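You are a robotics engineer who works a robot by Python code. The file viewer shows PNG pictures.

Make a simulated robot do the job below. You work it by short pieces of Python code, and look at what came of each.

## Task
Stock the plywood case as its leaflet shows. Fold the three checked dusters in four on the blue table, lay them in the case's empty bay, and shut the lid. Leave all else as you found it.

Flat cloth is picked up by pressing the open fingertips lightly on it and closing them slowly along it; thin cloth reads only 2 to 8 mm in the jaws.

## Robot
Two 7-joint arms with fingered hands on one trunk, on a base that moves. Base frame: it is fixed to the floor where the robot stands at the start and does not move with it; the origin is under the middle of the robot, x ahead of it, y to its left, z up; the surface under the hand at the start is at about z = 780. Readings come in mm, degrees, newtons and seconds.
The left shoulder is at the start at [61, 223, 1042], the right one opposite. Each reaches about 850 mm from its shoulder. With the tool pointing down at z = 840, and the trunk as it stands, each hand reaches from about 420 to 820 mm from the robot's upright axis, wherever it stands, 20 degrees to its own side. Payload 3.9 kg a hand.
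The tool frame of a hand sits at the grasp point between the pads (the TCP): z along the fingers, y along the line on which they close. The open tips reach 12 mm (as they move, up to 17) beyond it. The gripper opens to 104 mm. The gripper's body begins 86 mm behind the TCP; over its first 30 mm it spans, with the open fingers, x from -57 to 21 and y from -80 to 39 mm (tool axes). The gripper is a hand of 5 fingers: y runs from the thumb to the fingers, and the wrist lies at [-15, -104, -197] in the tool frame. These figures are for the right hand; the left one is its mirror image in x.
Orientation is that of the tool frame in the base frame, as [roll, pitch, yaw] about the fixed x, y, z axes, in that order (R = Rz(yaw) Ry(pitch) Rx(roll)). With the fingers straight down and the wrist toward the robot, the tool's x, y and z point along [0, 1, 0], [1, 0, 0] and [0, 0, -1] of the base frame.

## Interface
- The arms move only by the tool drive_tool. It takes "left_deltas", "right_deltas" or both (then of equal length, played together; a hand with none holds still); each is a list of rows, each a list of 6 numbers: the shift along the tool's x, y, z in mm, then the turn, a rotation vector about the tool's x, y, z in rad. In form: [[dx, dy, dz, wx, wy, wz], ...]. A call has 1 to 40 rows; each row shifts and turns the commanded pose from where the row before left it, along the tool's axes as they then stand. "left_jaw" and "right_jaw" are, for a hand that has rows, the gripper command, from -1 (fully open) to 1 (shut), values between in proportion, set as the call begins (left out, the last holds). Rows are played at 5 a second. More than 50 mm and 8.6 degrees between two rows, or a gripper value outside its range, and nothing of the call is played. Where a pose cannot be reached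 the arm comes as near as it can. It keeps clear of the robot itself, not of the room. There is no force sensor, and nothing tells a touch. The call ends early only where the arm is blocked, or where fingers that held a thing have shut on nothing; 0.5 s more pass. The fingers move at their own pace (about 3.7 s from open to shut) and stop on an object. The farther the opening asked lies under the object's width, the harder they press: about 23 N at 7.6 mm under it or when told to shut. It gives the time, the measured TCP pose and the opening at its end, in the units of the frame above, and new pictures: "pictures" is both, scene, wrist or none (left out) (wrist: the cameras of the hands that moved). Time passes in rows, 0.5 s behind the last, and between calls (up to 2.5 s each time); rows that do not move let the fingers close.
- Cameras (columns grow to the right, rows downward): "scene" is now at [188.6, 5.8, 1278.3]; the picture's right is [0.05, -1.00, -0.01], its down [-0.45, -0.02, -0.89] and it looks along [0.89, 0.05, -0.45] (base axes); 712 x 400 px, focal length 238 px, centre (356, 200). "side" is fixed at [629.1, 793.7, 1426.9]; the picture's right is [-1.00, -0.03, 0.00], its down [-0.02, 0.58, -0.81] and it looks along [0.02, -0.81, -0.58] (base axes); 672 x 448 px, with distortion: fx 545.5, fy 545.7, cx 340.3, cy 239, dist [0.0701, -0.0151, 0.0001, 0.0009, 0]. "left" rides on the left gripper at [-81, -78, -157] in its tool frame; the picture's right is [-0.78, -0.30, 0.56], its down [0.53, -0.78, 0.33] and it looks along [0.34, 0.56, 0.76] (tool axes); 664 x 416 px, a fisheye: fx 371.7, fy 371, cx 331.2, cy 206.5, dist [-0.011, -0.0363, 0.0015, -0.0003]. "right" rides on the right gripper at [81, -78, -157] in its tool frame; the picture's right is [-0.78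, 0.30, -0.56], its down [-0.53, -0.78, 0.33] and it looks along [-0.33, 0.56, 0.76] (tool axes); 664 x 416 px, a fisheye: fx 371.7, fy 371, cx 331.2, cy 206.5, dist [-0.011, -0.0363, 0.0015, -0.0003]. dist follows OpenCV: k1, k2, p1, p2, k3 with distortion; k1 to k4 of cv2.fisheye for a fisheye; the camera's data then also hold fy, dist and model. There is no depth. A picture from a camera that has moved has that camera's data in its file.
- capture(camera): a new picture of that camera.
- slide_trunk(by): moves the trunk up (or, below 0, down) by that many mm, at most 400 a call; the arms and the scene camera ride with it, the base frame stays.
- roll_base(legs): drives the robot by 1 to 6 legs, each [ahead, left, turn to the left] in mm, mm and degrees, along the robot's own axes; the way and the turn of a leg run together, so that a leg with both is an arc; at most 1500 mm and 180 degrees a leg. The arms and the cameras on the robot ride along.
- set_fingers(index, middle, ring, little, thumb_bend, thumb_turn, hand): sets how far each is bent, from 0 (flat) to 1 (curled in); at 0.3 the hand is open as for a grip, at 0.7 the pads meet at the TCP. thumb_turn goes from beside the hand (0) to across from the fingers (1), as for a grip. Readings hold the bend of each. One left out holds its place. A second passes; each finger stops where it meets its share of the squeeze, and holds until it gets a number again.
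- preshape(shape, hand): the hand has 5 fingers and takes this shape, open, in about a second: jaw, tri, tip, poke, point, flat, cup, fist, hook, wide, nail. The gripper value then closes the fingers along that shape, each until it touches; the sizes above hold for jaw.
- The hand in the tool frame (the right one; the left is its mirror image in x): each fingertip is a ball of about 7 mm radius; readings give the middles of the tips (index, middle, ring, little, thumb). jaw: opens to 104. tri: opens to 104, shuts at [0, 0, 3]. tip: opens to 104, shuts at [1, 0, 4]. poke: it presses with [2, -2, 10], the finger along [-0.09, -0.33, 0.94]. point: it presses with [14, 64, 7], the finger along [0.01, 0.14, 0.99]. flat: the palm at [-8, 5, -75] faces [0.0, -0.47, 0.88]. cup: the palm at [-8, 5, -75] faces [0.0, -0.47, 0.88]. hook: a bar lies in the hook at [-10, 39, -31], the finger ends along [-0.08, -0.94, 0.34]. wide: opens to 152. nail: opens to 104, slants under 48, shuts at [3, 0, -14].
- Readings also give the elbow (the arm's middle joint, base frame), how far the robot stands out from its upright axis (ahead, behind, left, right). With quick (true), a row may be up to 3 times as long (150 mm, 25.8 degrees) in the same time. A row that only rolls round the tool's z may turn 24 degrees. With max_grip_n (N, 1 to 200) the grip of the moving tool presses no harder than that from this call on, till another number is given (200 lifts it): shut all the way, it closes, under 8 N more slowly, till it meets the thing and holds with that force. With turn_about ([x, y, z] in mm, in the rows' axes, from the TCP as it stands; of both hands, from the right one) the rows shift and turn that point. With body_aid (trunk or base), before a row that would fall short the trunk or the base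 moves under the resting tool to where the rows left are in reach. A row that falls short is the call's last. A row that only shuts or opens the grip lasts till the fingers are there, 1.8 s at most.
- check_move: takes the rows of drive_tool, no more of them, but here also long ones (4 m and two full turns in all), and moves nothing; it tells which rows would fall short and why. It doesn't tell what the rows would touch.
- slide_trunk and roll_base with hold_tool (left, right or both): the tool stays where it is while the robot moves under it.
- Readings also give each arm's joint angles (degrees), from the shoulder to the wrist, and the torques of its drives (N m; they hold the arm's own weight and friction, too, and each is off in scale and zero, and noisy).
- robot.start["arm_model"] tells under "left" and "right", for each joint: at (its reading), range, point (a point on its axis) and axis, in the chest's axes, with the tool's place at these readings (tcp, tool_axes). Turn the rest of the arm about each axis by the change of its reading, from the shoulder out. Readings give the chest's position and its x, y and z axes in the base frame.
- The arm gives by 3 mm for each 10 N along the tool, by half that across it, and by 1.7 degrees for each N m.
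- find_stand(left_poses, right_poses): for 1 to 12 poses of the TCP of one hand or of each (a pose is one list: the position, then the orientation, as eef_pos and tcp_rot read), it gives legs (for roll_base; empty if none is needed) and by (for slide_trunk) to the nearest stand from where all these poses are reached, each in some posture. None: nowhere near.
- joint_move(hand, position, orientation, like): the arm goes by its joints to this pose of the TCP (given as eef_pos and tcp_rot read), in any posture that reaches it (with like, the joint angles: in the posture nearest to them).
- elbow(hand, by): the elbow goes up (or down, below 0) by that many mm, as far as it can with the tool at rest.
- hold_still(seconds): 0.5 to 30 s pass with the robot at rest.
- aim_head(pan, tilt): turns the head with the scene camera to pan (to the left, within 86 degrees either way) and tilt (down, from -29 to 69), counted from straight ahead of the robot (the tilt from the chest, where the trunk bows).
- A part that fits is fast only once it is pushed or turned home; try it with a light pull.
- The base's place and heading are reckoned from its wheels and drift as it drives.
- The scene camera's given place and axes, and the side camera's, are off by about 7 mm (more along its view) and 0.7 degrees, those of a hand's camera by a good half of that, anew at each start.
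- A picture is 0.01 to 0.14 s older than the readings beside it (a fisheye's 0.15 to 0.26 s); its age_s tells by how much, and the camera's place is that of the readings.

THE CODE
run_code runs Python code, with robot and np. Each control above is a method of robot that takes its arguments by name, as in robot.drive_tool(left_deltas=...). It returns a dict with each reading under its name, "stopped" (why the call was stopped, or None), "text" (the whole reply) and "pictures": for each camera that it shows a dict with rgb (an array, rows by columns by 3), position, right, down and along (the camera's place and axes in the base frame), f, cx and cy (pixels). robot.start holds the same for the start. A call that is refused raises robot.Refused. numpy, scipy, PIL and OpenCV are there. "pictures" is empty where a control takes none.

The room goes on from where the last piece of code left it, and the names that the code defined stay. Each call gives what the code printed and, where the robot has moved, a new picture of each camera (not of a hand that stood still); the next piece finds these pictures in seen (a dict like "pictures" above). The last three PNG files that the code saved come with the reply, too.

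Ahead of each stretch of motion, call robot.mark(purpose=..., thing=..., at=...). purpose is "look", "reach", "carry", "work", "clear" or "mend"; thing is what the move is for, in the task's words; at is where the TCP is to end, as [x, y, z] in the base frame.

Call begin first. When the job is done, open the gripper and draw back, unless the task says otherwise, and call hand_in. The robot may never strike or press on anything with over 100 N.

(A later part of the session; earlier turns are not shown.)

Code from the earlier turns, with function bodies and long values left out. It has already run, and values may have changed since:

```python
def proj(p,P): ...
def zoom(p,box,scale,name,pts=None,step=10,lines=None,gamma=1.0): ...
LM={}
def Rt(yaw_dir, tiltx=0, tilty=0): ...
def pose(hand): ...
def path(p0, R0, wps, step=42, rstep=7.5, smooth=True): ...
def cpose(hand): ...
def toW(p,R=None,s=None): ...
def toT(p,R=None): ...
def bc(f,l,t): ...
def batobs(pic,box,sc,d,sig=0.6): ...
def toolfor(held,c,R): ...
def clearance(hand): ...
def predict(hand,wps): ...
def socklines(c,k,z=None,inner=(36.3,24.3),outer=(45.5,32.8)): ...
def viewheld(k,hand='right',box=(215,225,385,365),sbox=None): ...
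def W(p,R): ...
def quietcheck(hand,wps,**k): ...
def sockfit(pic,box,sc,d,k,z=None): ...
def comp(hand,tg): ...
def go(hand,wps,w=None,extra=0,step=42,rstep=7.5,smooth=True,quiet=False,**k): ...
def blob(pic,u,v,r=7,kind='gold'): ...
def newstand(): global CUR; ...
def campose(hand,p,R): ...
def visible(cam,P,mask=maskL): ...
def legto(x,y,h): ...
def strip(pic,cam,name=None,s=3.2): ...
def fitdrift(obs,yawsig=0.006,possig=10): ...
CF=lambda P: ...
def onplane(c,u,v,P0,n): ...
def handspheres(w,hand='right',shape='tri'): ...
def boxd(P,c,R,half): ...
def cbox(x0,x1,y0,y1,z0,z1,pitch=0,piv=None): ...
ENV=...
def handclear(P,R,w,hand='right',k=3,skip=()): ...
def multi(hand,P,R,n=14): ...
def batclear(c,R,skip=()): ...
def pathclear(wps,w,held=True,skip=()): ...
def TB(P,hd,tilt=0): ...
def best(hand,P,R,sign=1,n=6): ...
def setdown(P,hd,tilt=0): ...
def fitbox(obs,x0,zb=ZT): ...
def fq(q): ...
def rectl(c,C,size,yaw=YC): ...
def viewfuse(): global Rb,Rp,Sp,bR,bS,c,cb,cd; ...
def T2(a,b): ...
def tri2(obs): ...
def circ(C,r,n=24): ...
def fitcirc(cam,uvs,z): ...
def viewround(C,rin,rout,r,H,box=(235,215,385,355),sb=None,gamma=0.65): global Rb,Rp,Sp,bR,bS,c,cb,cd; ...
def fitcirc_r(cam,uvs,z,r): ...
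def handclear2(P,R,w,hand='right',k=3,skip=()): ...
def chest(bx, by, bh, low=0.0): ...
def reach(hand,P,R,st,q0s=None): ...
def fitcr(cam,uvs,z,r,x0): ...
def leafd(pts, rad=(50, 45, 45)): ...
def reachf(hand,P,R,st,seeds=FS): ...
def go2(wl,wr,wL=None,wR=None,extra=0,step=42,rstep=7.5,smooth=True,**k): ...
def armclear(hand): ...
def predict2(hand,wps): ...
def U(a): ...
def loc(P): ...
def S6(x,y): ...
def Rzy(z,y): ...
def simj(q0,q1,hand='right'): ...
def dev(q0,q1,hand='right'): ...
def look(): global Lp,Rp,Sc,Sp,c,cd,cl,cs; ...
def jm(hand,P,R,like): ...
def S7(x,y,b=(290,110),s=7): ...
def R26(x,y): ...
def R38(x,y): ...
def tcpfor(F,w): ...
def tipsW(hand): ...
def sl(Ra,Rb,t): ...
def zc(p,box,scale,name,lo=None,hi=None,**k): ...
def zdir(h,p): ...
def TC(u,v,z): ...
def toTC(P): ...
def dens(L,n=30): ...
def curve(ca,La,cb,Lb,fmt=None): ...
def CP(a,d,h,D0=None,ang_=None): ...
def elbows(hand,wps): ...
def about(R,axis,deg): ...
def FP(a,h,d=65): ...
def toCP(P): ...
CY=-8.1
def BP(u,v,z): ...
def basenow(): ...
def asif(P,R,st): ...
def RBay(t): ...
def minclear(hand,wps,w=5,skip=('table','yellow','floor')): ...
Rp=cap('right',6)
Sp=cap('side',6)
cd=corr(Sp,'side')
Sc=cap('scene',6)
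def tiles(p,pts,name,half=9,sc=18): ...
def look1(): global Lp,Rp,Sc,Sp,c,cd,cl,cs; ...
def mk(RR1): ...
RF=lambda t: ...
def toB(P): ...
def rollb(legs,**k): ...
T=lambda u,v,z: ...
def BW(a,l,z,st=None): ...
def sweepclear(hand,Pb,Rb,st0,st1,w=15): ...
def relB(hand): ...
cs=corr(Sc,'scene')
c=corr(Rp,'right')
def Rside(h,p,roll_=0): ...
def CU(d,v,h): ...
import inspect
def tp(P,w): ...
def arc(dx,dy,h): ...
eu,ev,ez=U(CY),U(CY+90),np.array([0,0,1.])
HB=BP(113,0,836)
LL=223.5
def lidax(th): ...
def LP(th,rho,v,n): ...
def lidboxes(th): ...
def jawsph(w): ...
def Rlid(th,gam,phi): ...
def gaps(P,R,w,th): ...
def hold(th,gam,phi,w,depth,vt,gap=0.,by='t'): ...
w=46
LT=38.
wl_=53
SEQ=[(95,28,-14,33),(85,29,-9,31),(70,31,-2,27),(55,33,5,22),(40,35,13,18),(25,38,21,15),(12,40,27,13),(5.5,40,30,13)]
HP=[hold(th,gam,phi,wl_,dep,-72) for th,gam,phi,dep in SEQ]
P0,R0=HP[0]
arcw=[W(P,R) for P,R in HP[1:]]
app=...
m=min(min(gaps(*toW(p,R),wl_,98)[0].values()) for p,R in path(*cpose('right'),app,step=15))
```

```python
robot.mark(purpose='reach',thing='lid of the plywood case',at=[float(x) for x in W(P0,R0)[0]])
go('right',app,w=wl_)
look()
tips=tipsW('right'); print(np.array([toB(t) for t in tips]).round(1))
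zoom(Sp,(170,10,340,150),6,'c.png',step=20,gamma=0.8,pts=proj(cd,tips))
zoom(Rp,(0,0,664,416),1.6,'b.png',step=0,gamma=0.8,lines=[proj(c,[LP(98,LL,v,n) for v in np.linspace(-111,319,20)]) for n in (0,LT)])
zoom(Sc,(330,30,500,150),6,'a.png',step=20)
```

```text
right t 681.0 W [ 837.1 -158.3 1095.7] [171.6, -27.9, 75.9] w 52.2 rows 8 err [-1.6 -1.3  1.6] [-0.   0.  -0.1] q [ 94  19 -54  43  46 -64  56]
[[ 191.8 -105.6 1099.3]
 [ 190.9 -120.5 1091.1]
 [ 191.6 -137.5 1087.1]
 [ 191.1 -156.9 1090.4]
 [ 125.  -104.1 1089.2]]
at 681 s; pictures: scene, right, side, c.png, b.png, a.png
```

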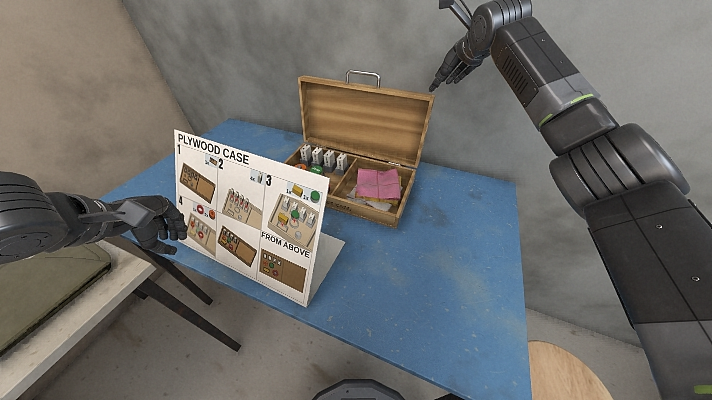

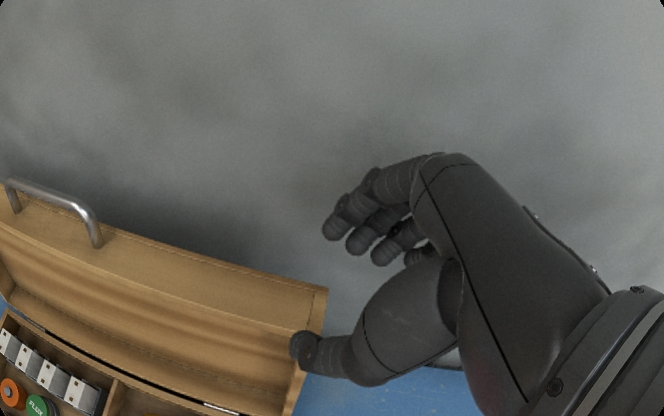

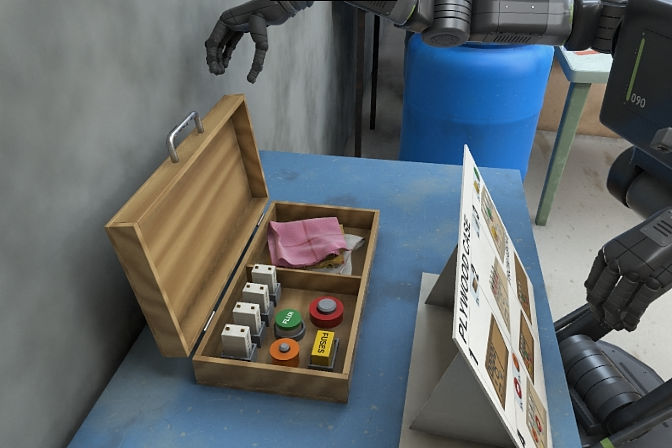

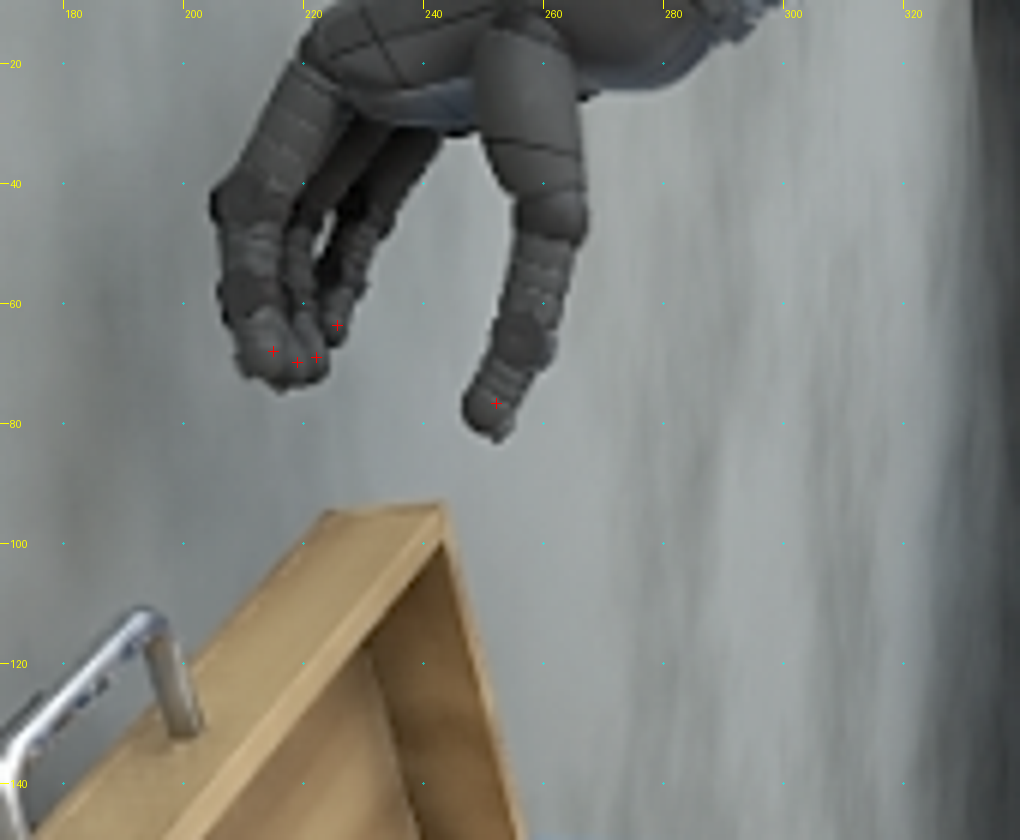

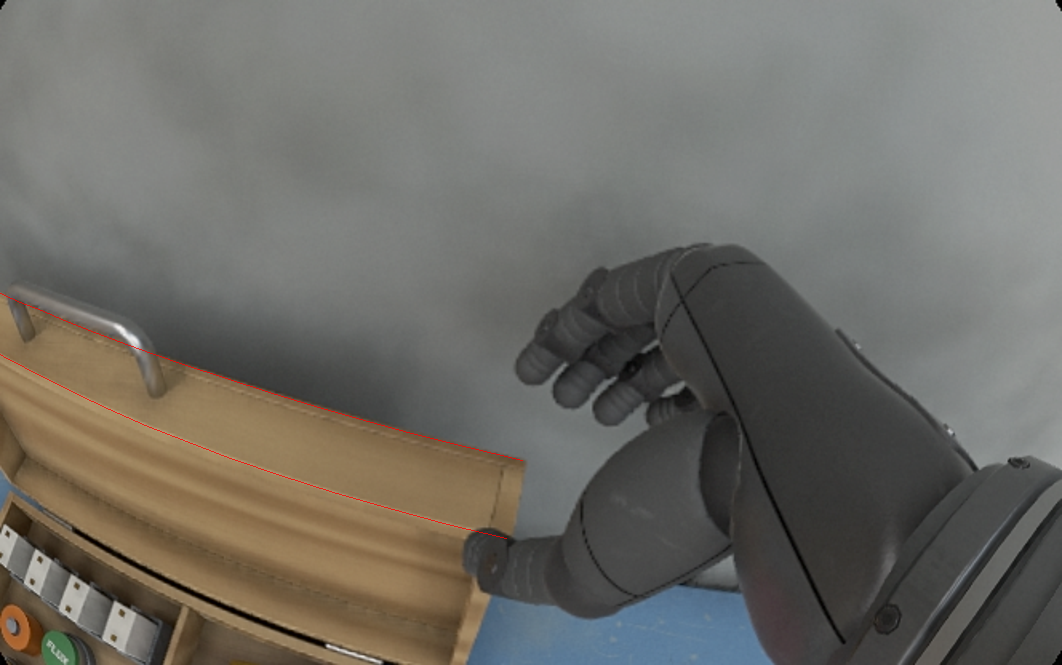

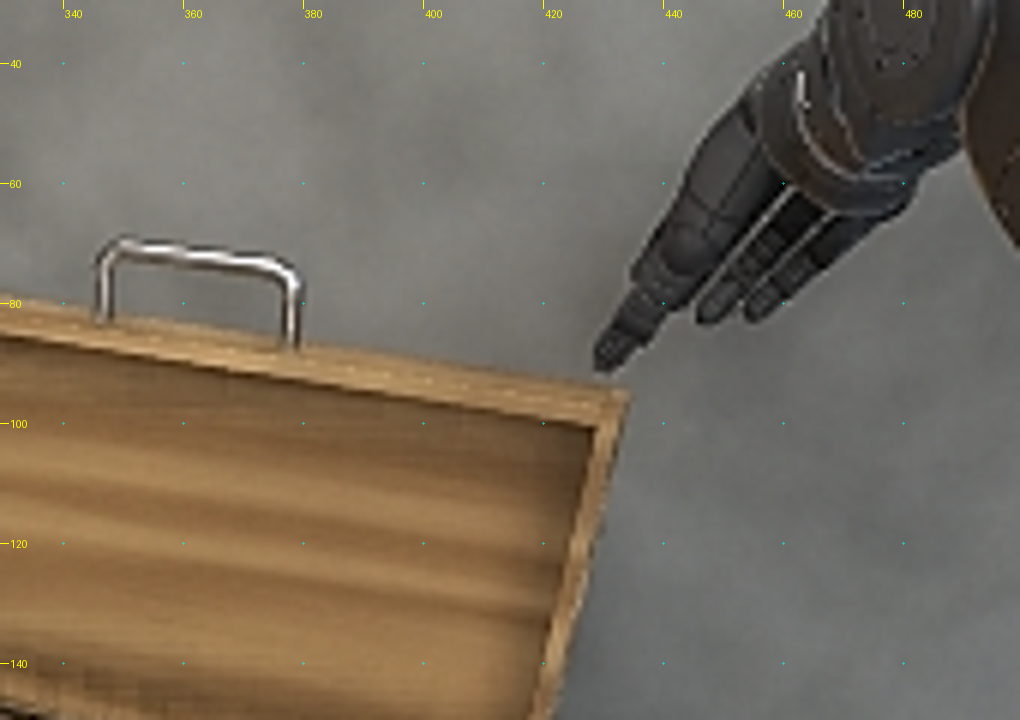

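```python
go('right',[W(P0-22*R0[:,2]+2*eu,R0)+(18,),W(P0,R0)+(12,)])
robot.mark(purpose='work',thing='lid of the plywood case',at=[float(x) for x in arcw[-1][0]])
go('right',[arcw[0]+(10,),arcw[1]+(16,),arcw[2]+(20,)])
look()
tips=tipsW('right'); print(np.array([toB(t) for t in tips]).round(1))
zoom(Sp,(130,40,400,400),3,'c.png',step=20,gamma=0.8,lines=[proj(cd,[LP(55,LL,v,n) for v in np.linspace(-111,319,20)]) for n in (0,LT)])
zoom(Rp,(0,0,664,416),1.6,'b.png',step=0,gamma=0.8,lines=[proj(c,[LP(55,LL,v,n) for v in np.linspace(-111,319,20)]) for n in (0,LT)])
zoom(Sc,(260,30,500,240),4,'a.png',step=20)
```

```text
right t 682.4 W [ 849.5 -129.2 1033. ] [171.5, -27.9, 75.9] w 52.2 rows 5 err [-1.3 -0.9  0.6] [-0.1  0.  -0.1] q [ 89  15 -54  38  43 -57  57]
right t 685.6 W [ 706.5 -103.6 1020.3] [145.0, -26.7, 98.9] w 54.0 rows 10 err [-1.1 -1.   1.4] [-0.2  0.2  0.1] q [ 69  37 -59  99  14 -58  85]
[[  51.5  -63.8 1037.1]
 [  56.6  -78.5 1029.3]
 [  60.   -95.1 1025.4]
 [  61.9 -114.5 1028.1]
 [  -7.1  -72.3  999.1]]
at 686 s; pictures: scene, right, side, c.png, b.png, a.png
```

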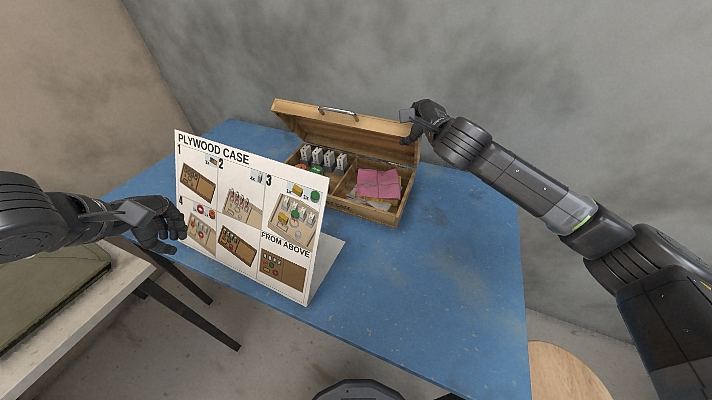

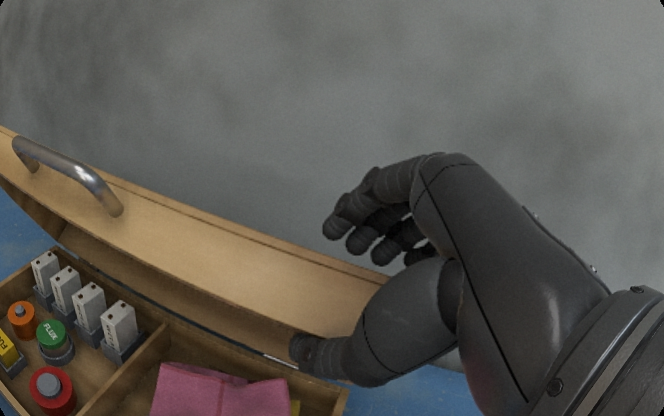

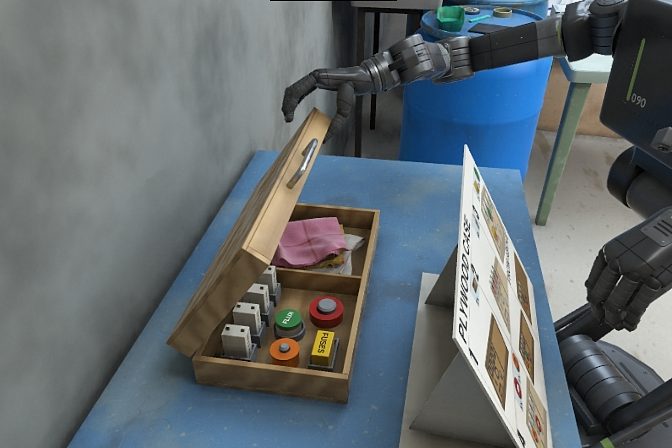

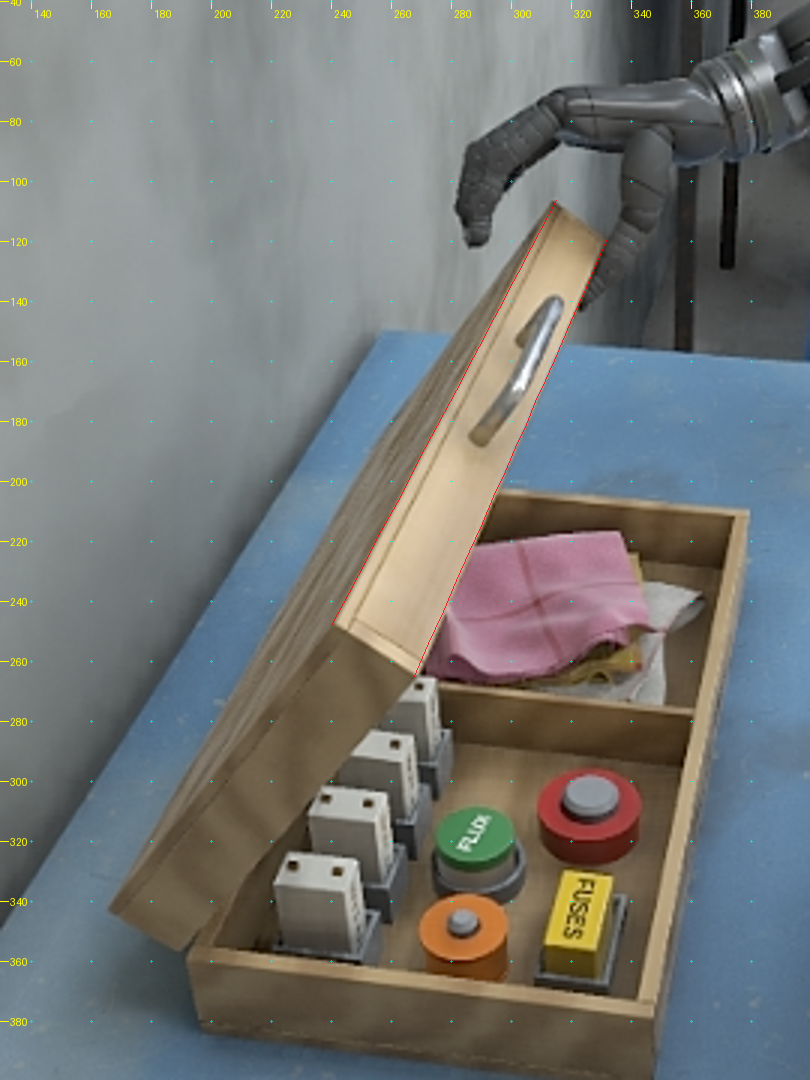

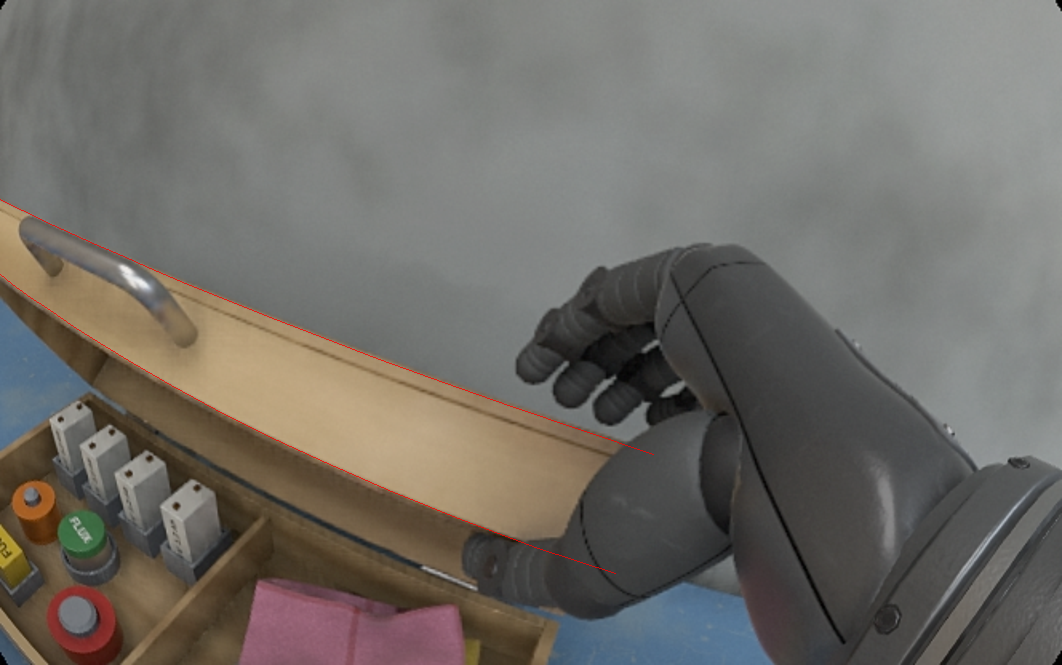

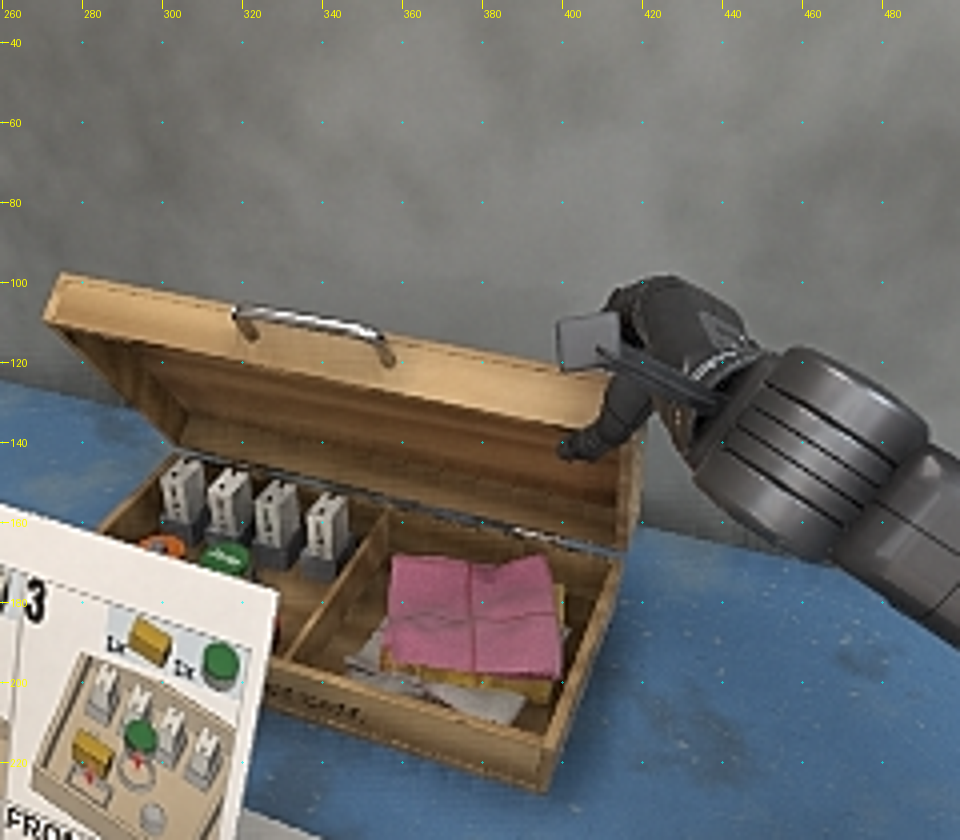

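```python
Pe,Re=HP[-1]; Pe=Pe+np.array([0,0,1.5])
go('right',[arcw[3]+(22,),arcw[4]+(22,),arcw[5]+(17,),W(Pe,Re)+(8,)])
look()
tips=tipsW('right'); print(np.array([toB(t) for t in tips]).round(1))
zoom(Sp,(170,120,460,420),3.4,'c.png',step=20,gamma=0.8,lines=[proj(cd,[LP(5.5,LL,v,n) for v in np.linspace(-111,319,20)]) for n in (0,LT)])
zoom(Rp,(0,0,664,416),1.6,'b.png',step=0,gamma=0.8,lines=[proj(c,[LP(5.5,LL,v,n) for v in np.linspace(-111,319,20)]) for n in (0,LT)])
zoom(Sc,(260,100,500,300),4,'a.png',step=20)
```

```text
right t 688.3 W [602.4 -79.5 877.1] [124.3, -3.6, 118.2] w 52.8 rows 11 err [-1.2 -1.2  1.2] [ 0.1 -0.1  0.1] q [ 42  38 -66 106 -46 -43  98]
[[ -69.4  -45.6  903. ]
 [ -58.6  -59.1  901.8]
 [ -50.8  -74.6  903.6]
 [ -47.   -92.4  911.1]
 [-100.1  -74.2  848.1]]
at 688 s; pictures: scene, right, side, c.png, b.png, a.png
```

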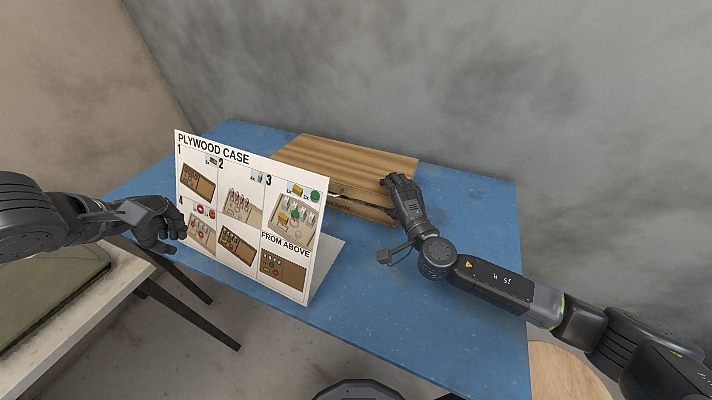

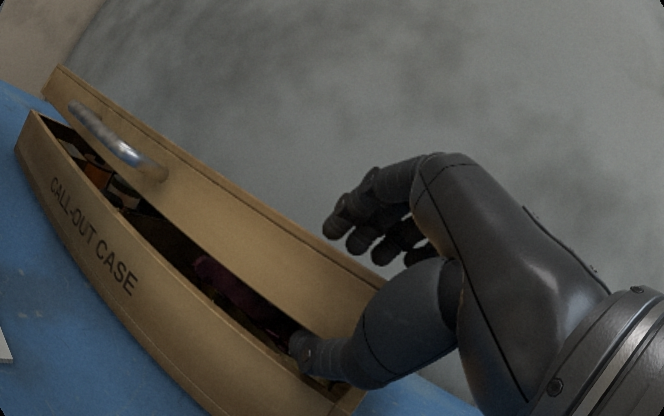

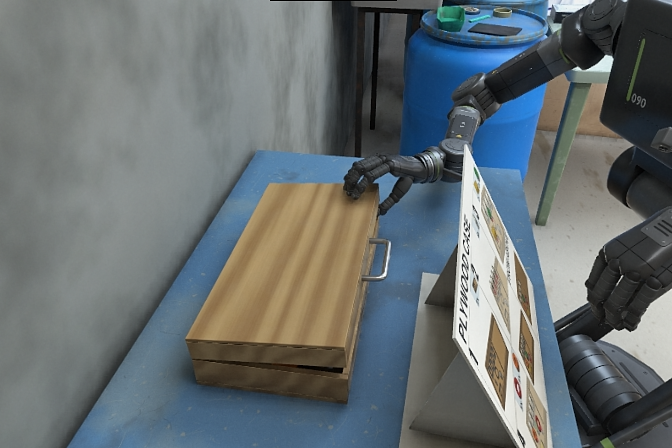

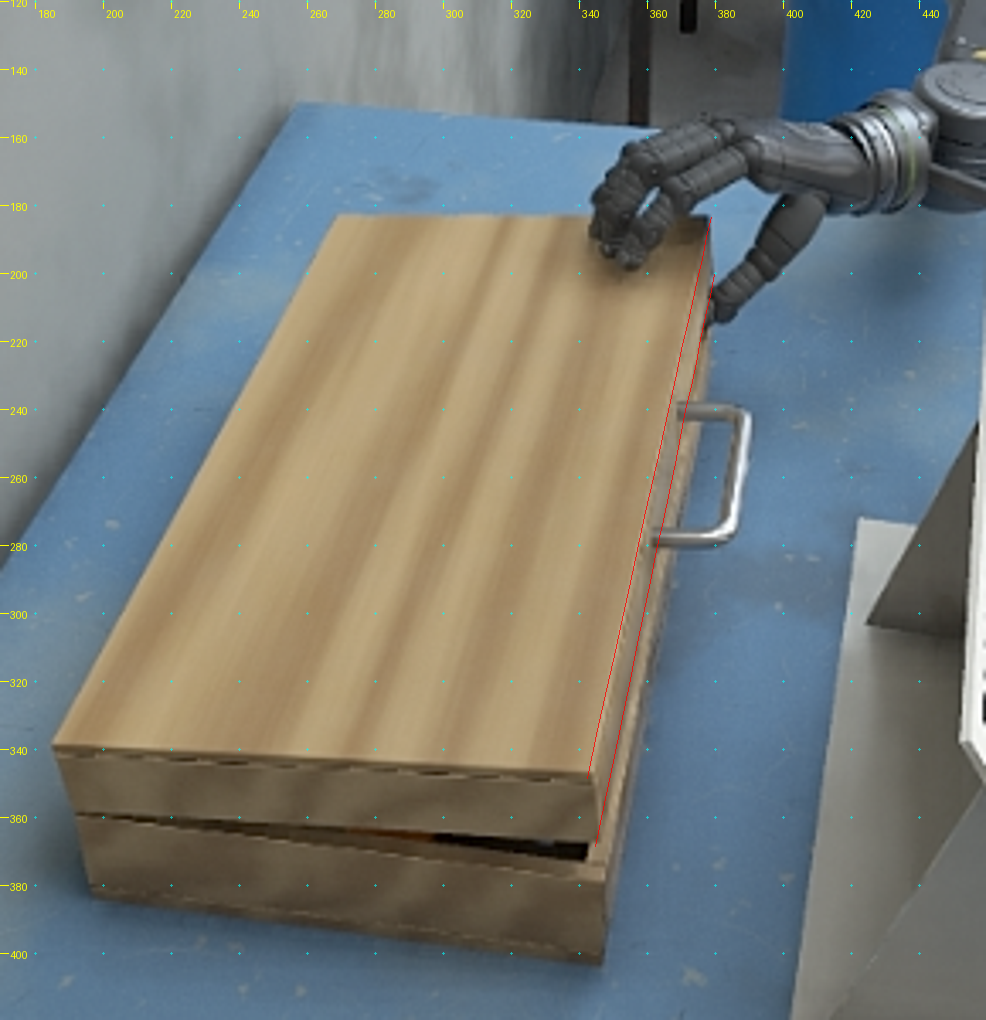

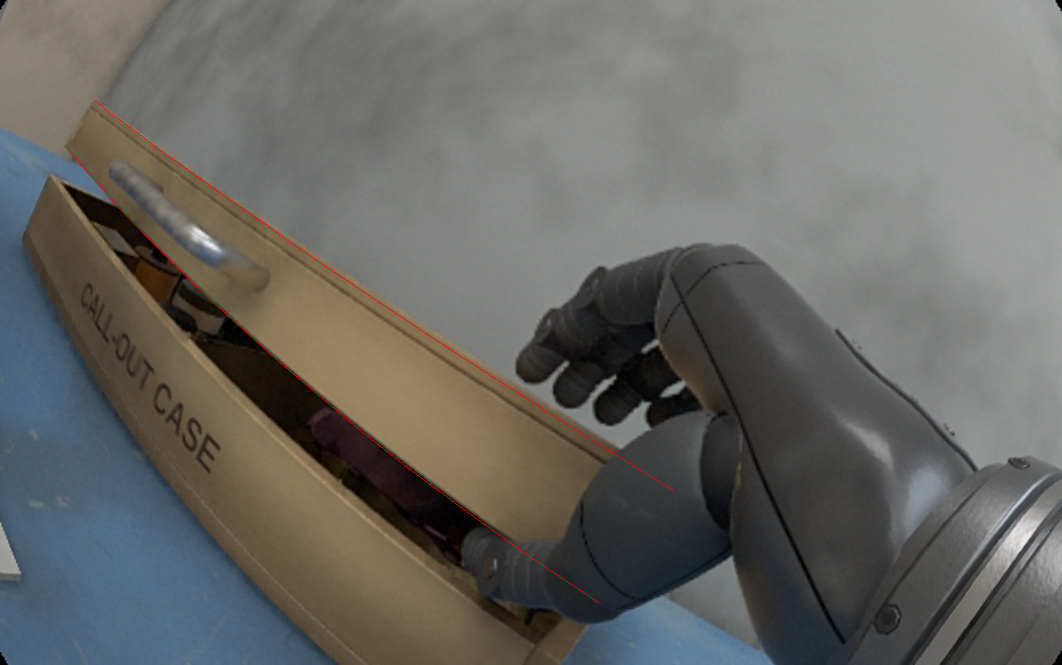

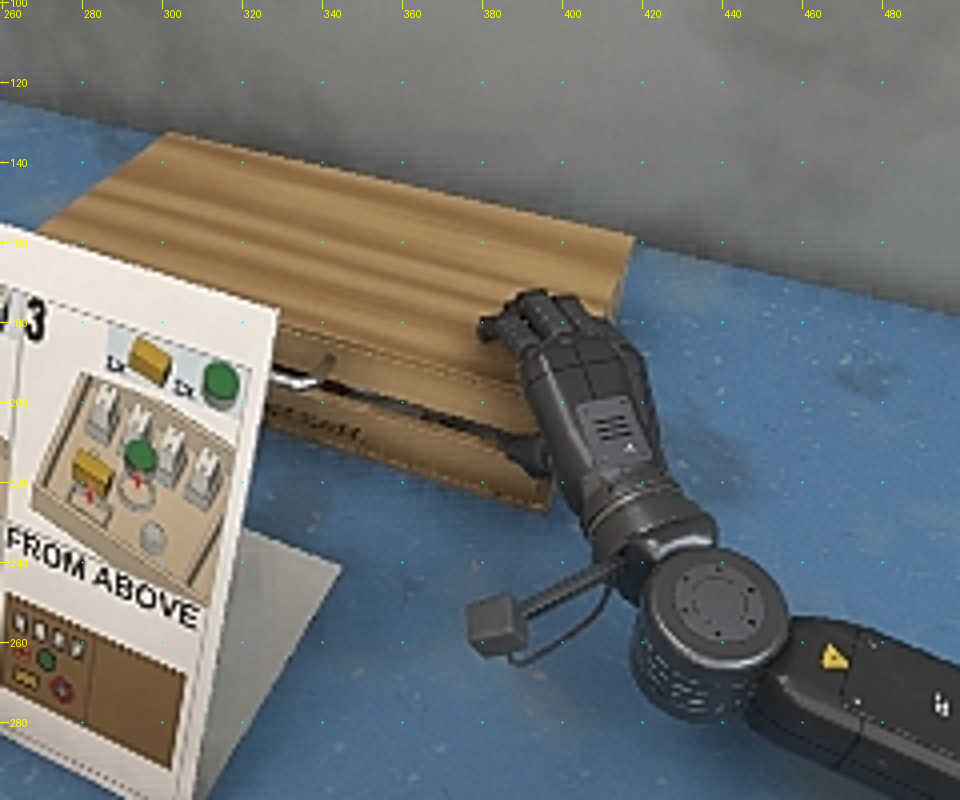

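```python
d=lambda du,dv,dz: W(Pe+du*eu+dv*ev+dz*ez,Re)
robot.mark(purpose='work',thing='lid of the plywood case',at=[float(x) for x in d(-30,-12,-10)[0]])
go('right',[d(-9,-4,-3)+(6,),d(-14,-6,-6)+(3,),d(-19,-8,-9.5)+(2.5,),d(-30,-12,-10)+(6,)])
look()
tips=tipsW('right'); print(np.array([toB(t) for t in tips]).round(1))
zoom(Sp,(170,150,460,420),3.8,'c.png',step=0,gamma=0.8)
zoom(Rp,(0,40,420,416),2.5,'b.png',step=0,gamma=0.8)
```

```text
right t 690.7 W [571.2 -87.  867.3] [124.4, -3.6, 118.2] w 53.6 rows 9 err [-1.  -1.1  1.4] [ 0.2 -0.1  0.1] q [ 38  40 -67 111 -49 -46  98]
[[ -99.2  -57.3  893.2]
 [ -88.4  -70.9  891.9]
 [ -80.6  -86.3  893.8]
 [ -76.8 -104.1  901.3]
 [-129.2  -86.5  836.2]]
at 691 s; pictures: scene, right, side, c.png, b.png
```

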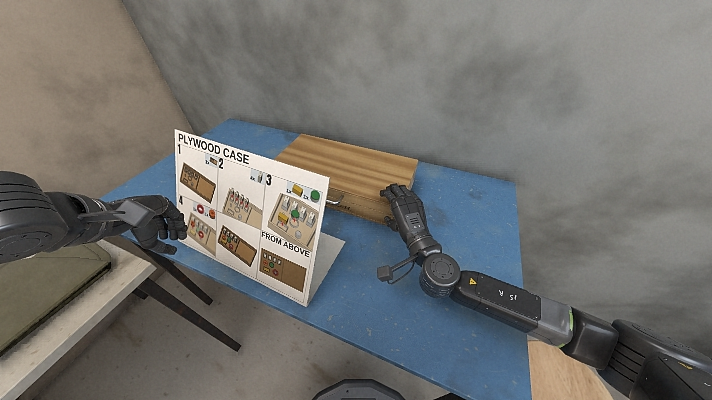

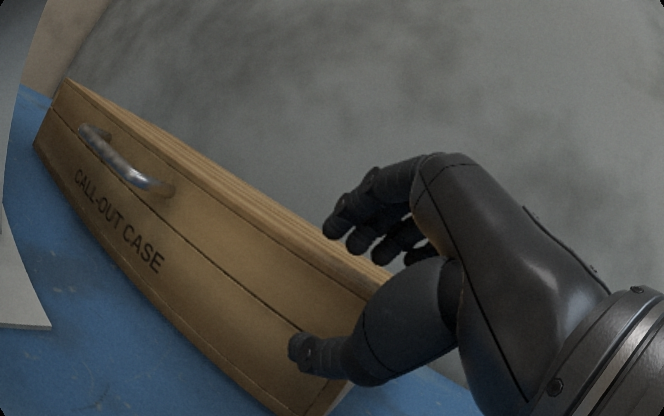

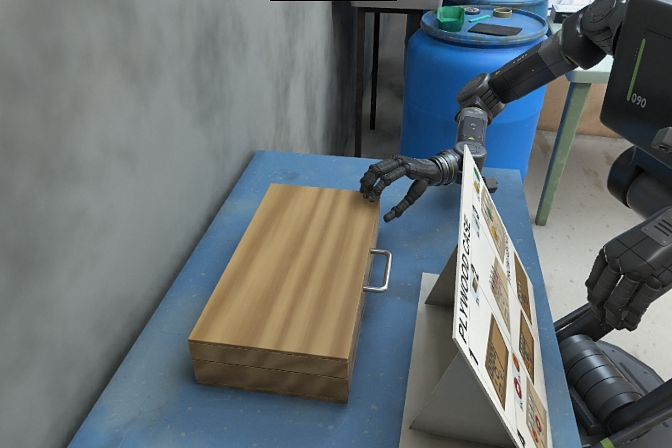

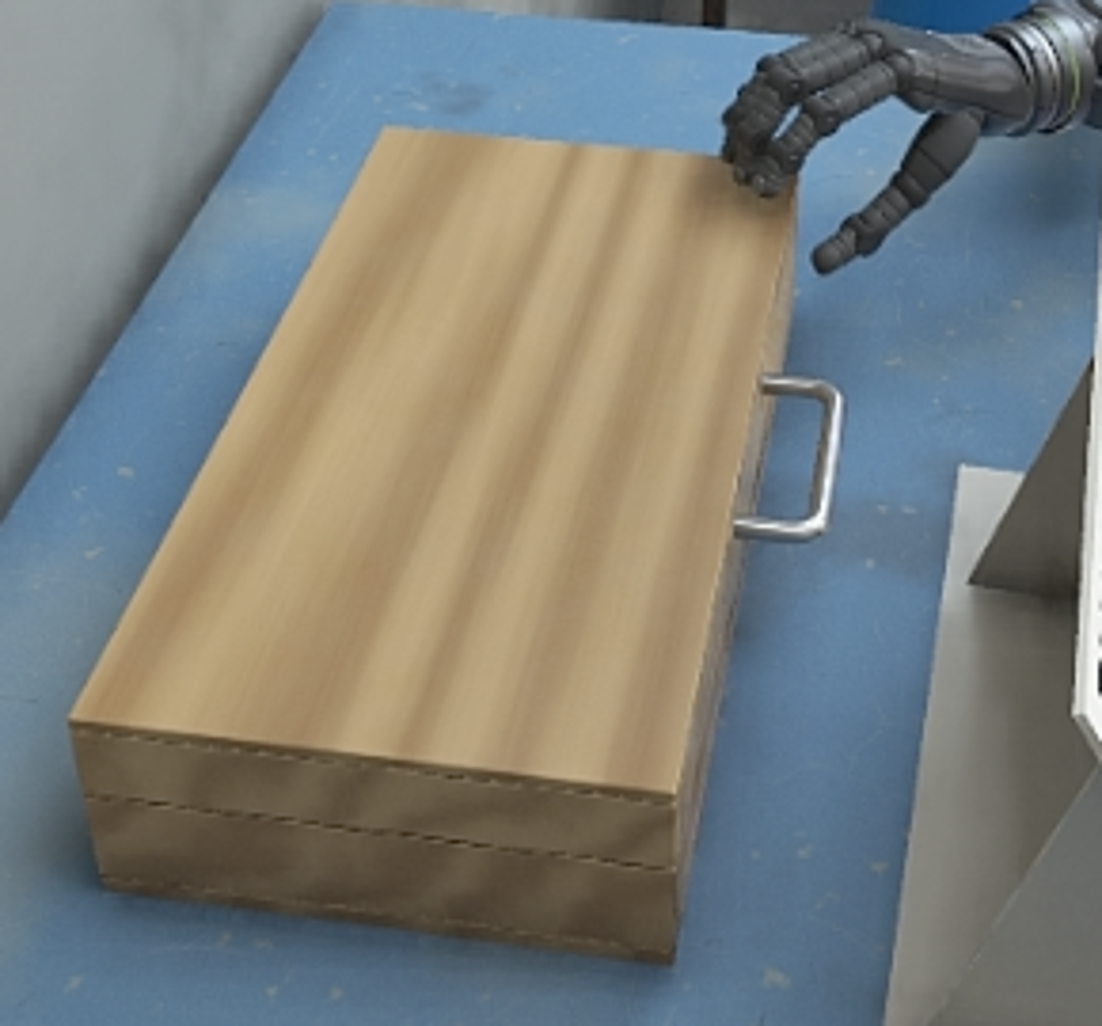

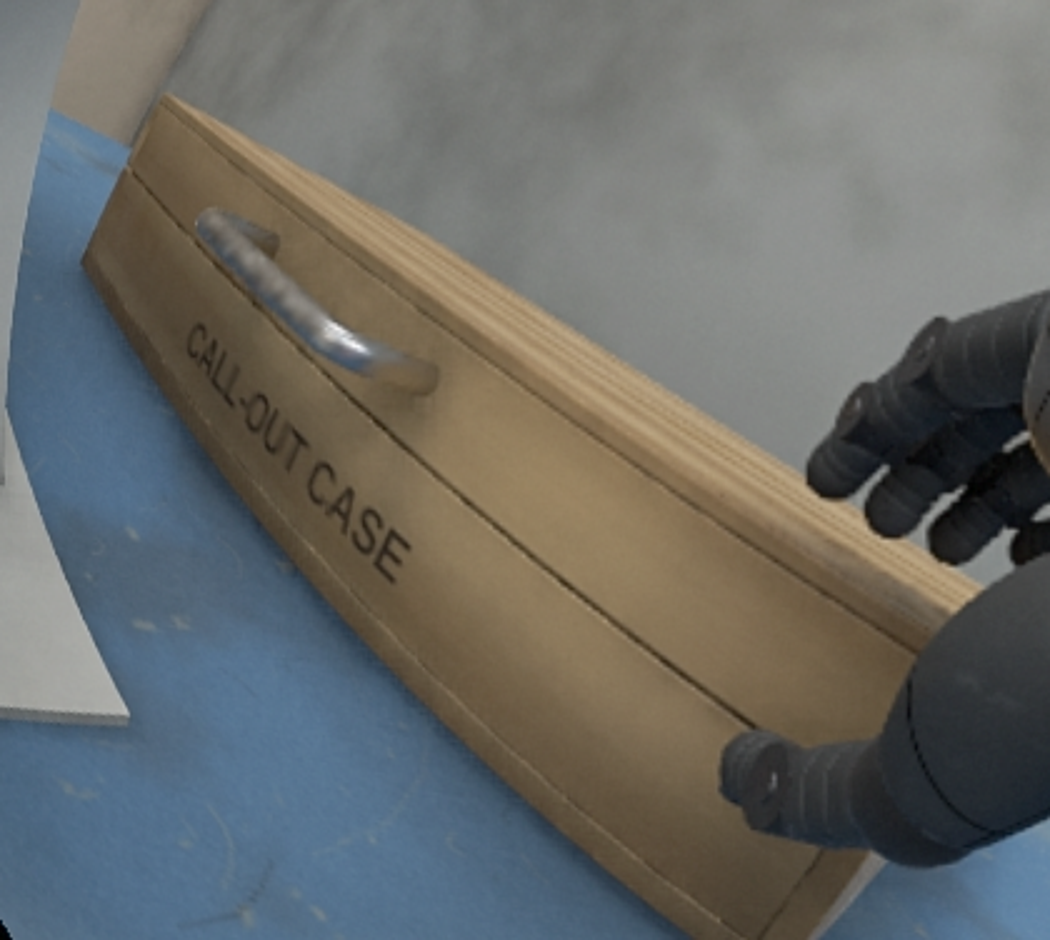

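```python
bh=basenow()[2]
Pl,Rl=toW(*pose('left'))
wr=[d(-65,-45,25)+(25,),W(np.array([470,-235,965.]),Rt(bh+25,-45))+(35,)]
wl=[W(Pl+np.array([-8,0,4]),Rl),W(Pl+np.array([-22,0,12]),Rl)]
chk=go2(wl,wr,check=True);print(chk,minclear('right',wr,104)[:2],minclear('left',wl,104)[:2])
if chk.startswith('every'):
    robot.mark(purpose='clear',thing='plywood case',at=[float(x) for x in wr[-1][0]])
    go2(wl,wr,wL=104,wR=104,extra=6)
look()
zoom(Sc,(0,0,712,400),1.8,'a.png',step=0,pts=proj(cs,np.array([LM[k] for k in ['lfL','lfR','lfRb','FRb']])))
zoom(Sp,(0,0,672,448),1.8,'b.png',step=0,pts=proj(cd,np.array([LM[k] for k in ['lfL','lfR','FLb','FLt']])))
```

```text
right hand would fall short: row 7 (row 7: joint 4 at its end (1 is at the shoulder); short by 22.0 mm and 2.0 degrees; the last pose is in reach with the trunk moved by 50.0 mm; with body_aid the robot looks for a place from which the rows are in reach) [('front', 35.5), ('right', 35.5)] [('leaf', 76.9), ('front', 289.2)]
at 691 s; pictures: scene, side, a.png, b.png
```

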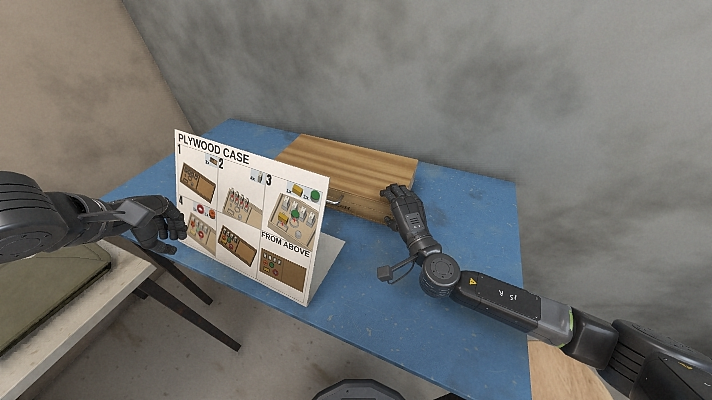

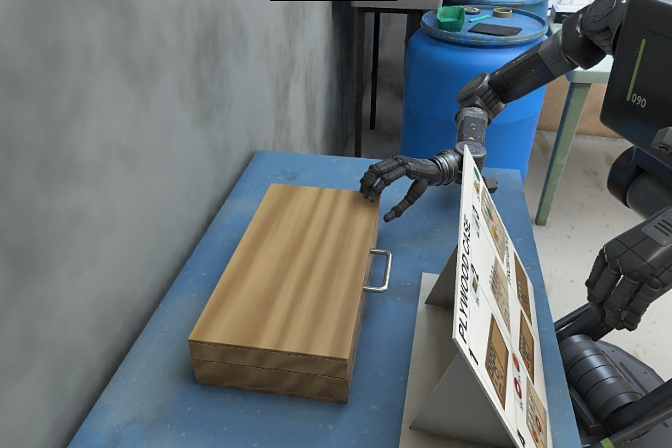

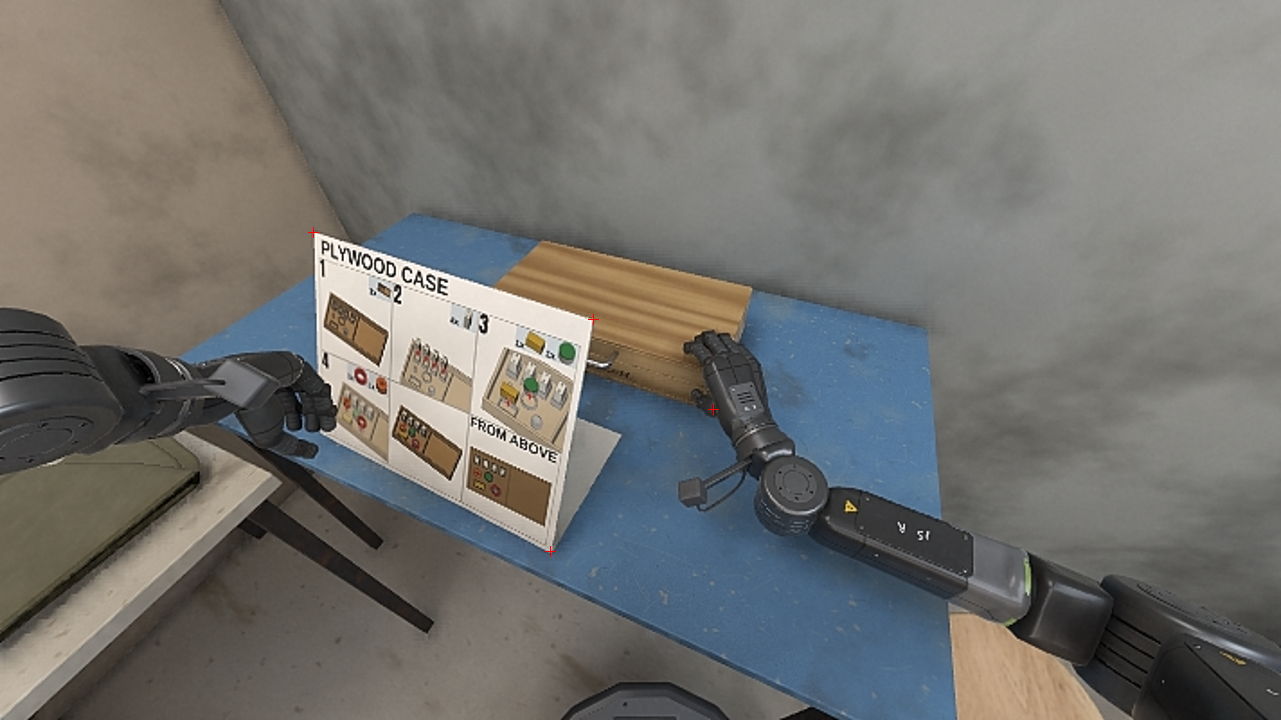

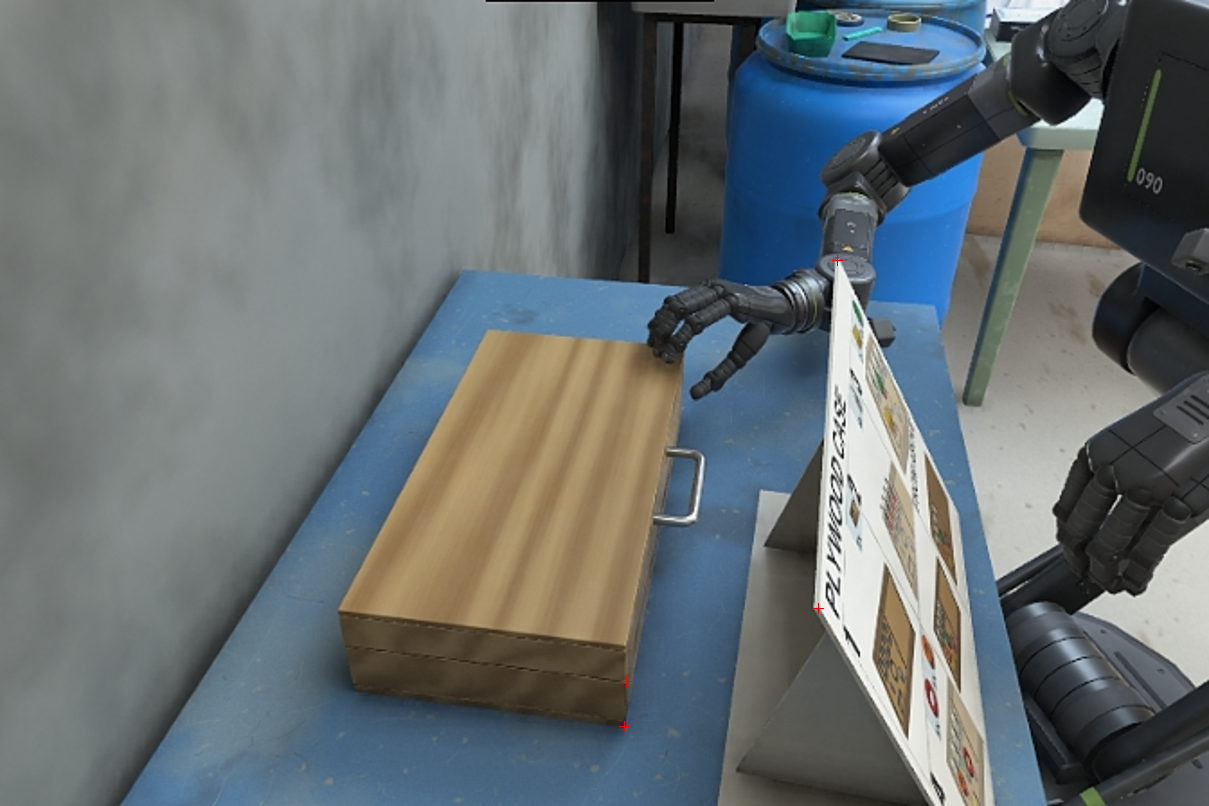

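```python
wr=[d(-55,-50,28)+(25,),W(np.array([505,-300,965.]),Rt(bh+20,-48))+(35,)]
chk=go2(wl,wr,check=True);print(chk,minclear('right',wr,104)[:2],minclear('left',wl,104)[:2])
if chk.startswith('every'):
    robot.mark(purpose='clear',thing='plywood case',at=[float(x) for x in wr[-1][0]])
    go2(wl,wr,wL=104,wR=104,extra=4)
look()
zoom(Sc,(230,100,480,290),4.5,'a.png',step=0)
```

```text
every row is in reach [('front', 31.9), ('right', 31.9)] [('leaf', 76.9), ('front', 289.2)]
left t 693.7 W [280.1 276.2 967.6] w 97.2 rows 12 err [-0.5 -1.2  0.1] [-0. -0. -0.] q [ 88  95 -75 140  68 -72  53]
right t 693.7 W [ 503.9 -300.6  966.3] w 97.8 rows 12 err [-1.1 -0.6  1.3] [ 0.  -0.1  0.1] q [ 31  96 -57 139 -49 -34 126]
at 694 s; pictures: scene, right, left, side, a.png
```

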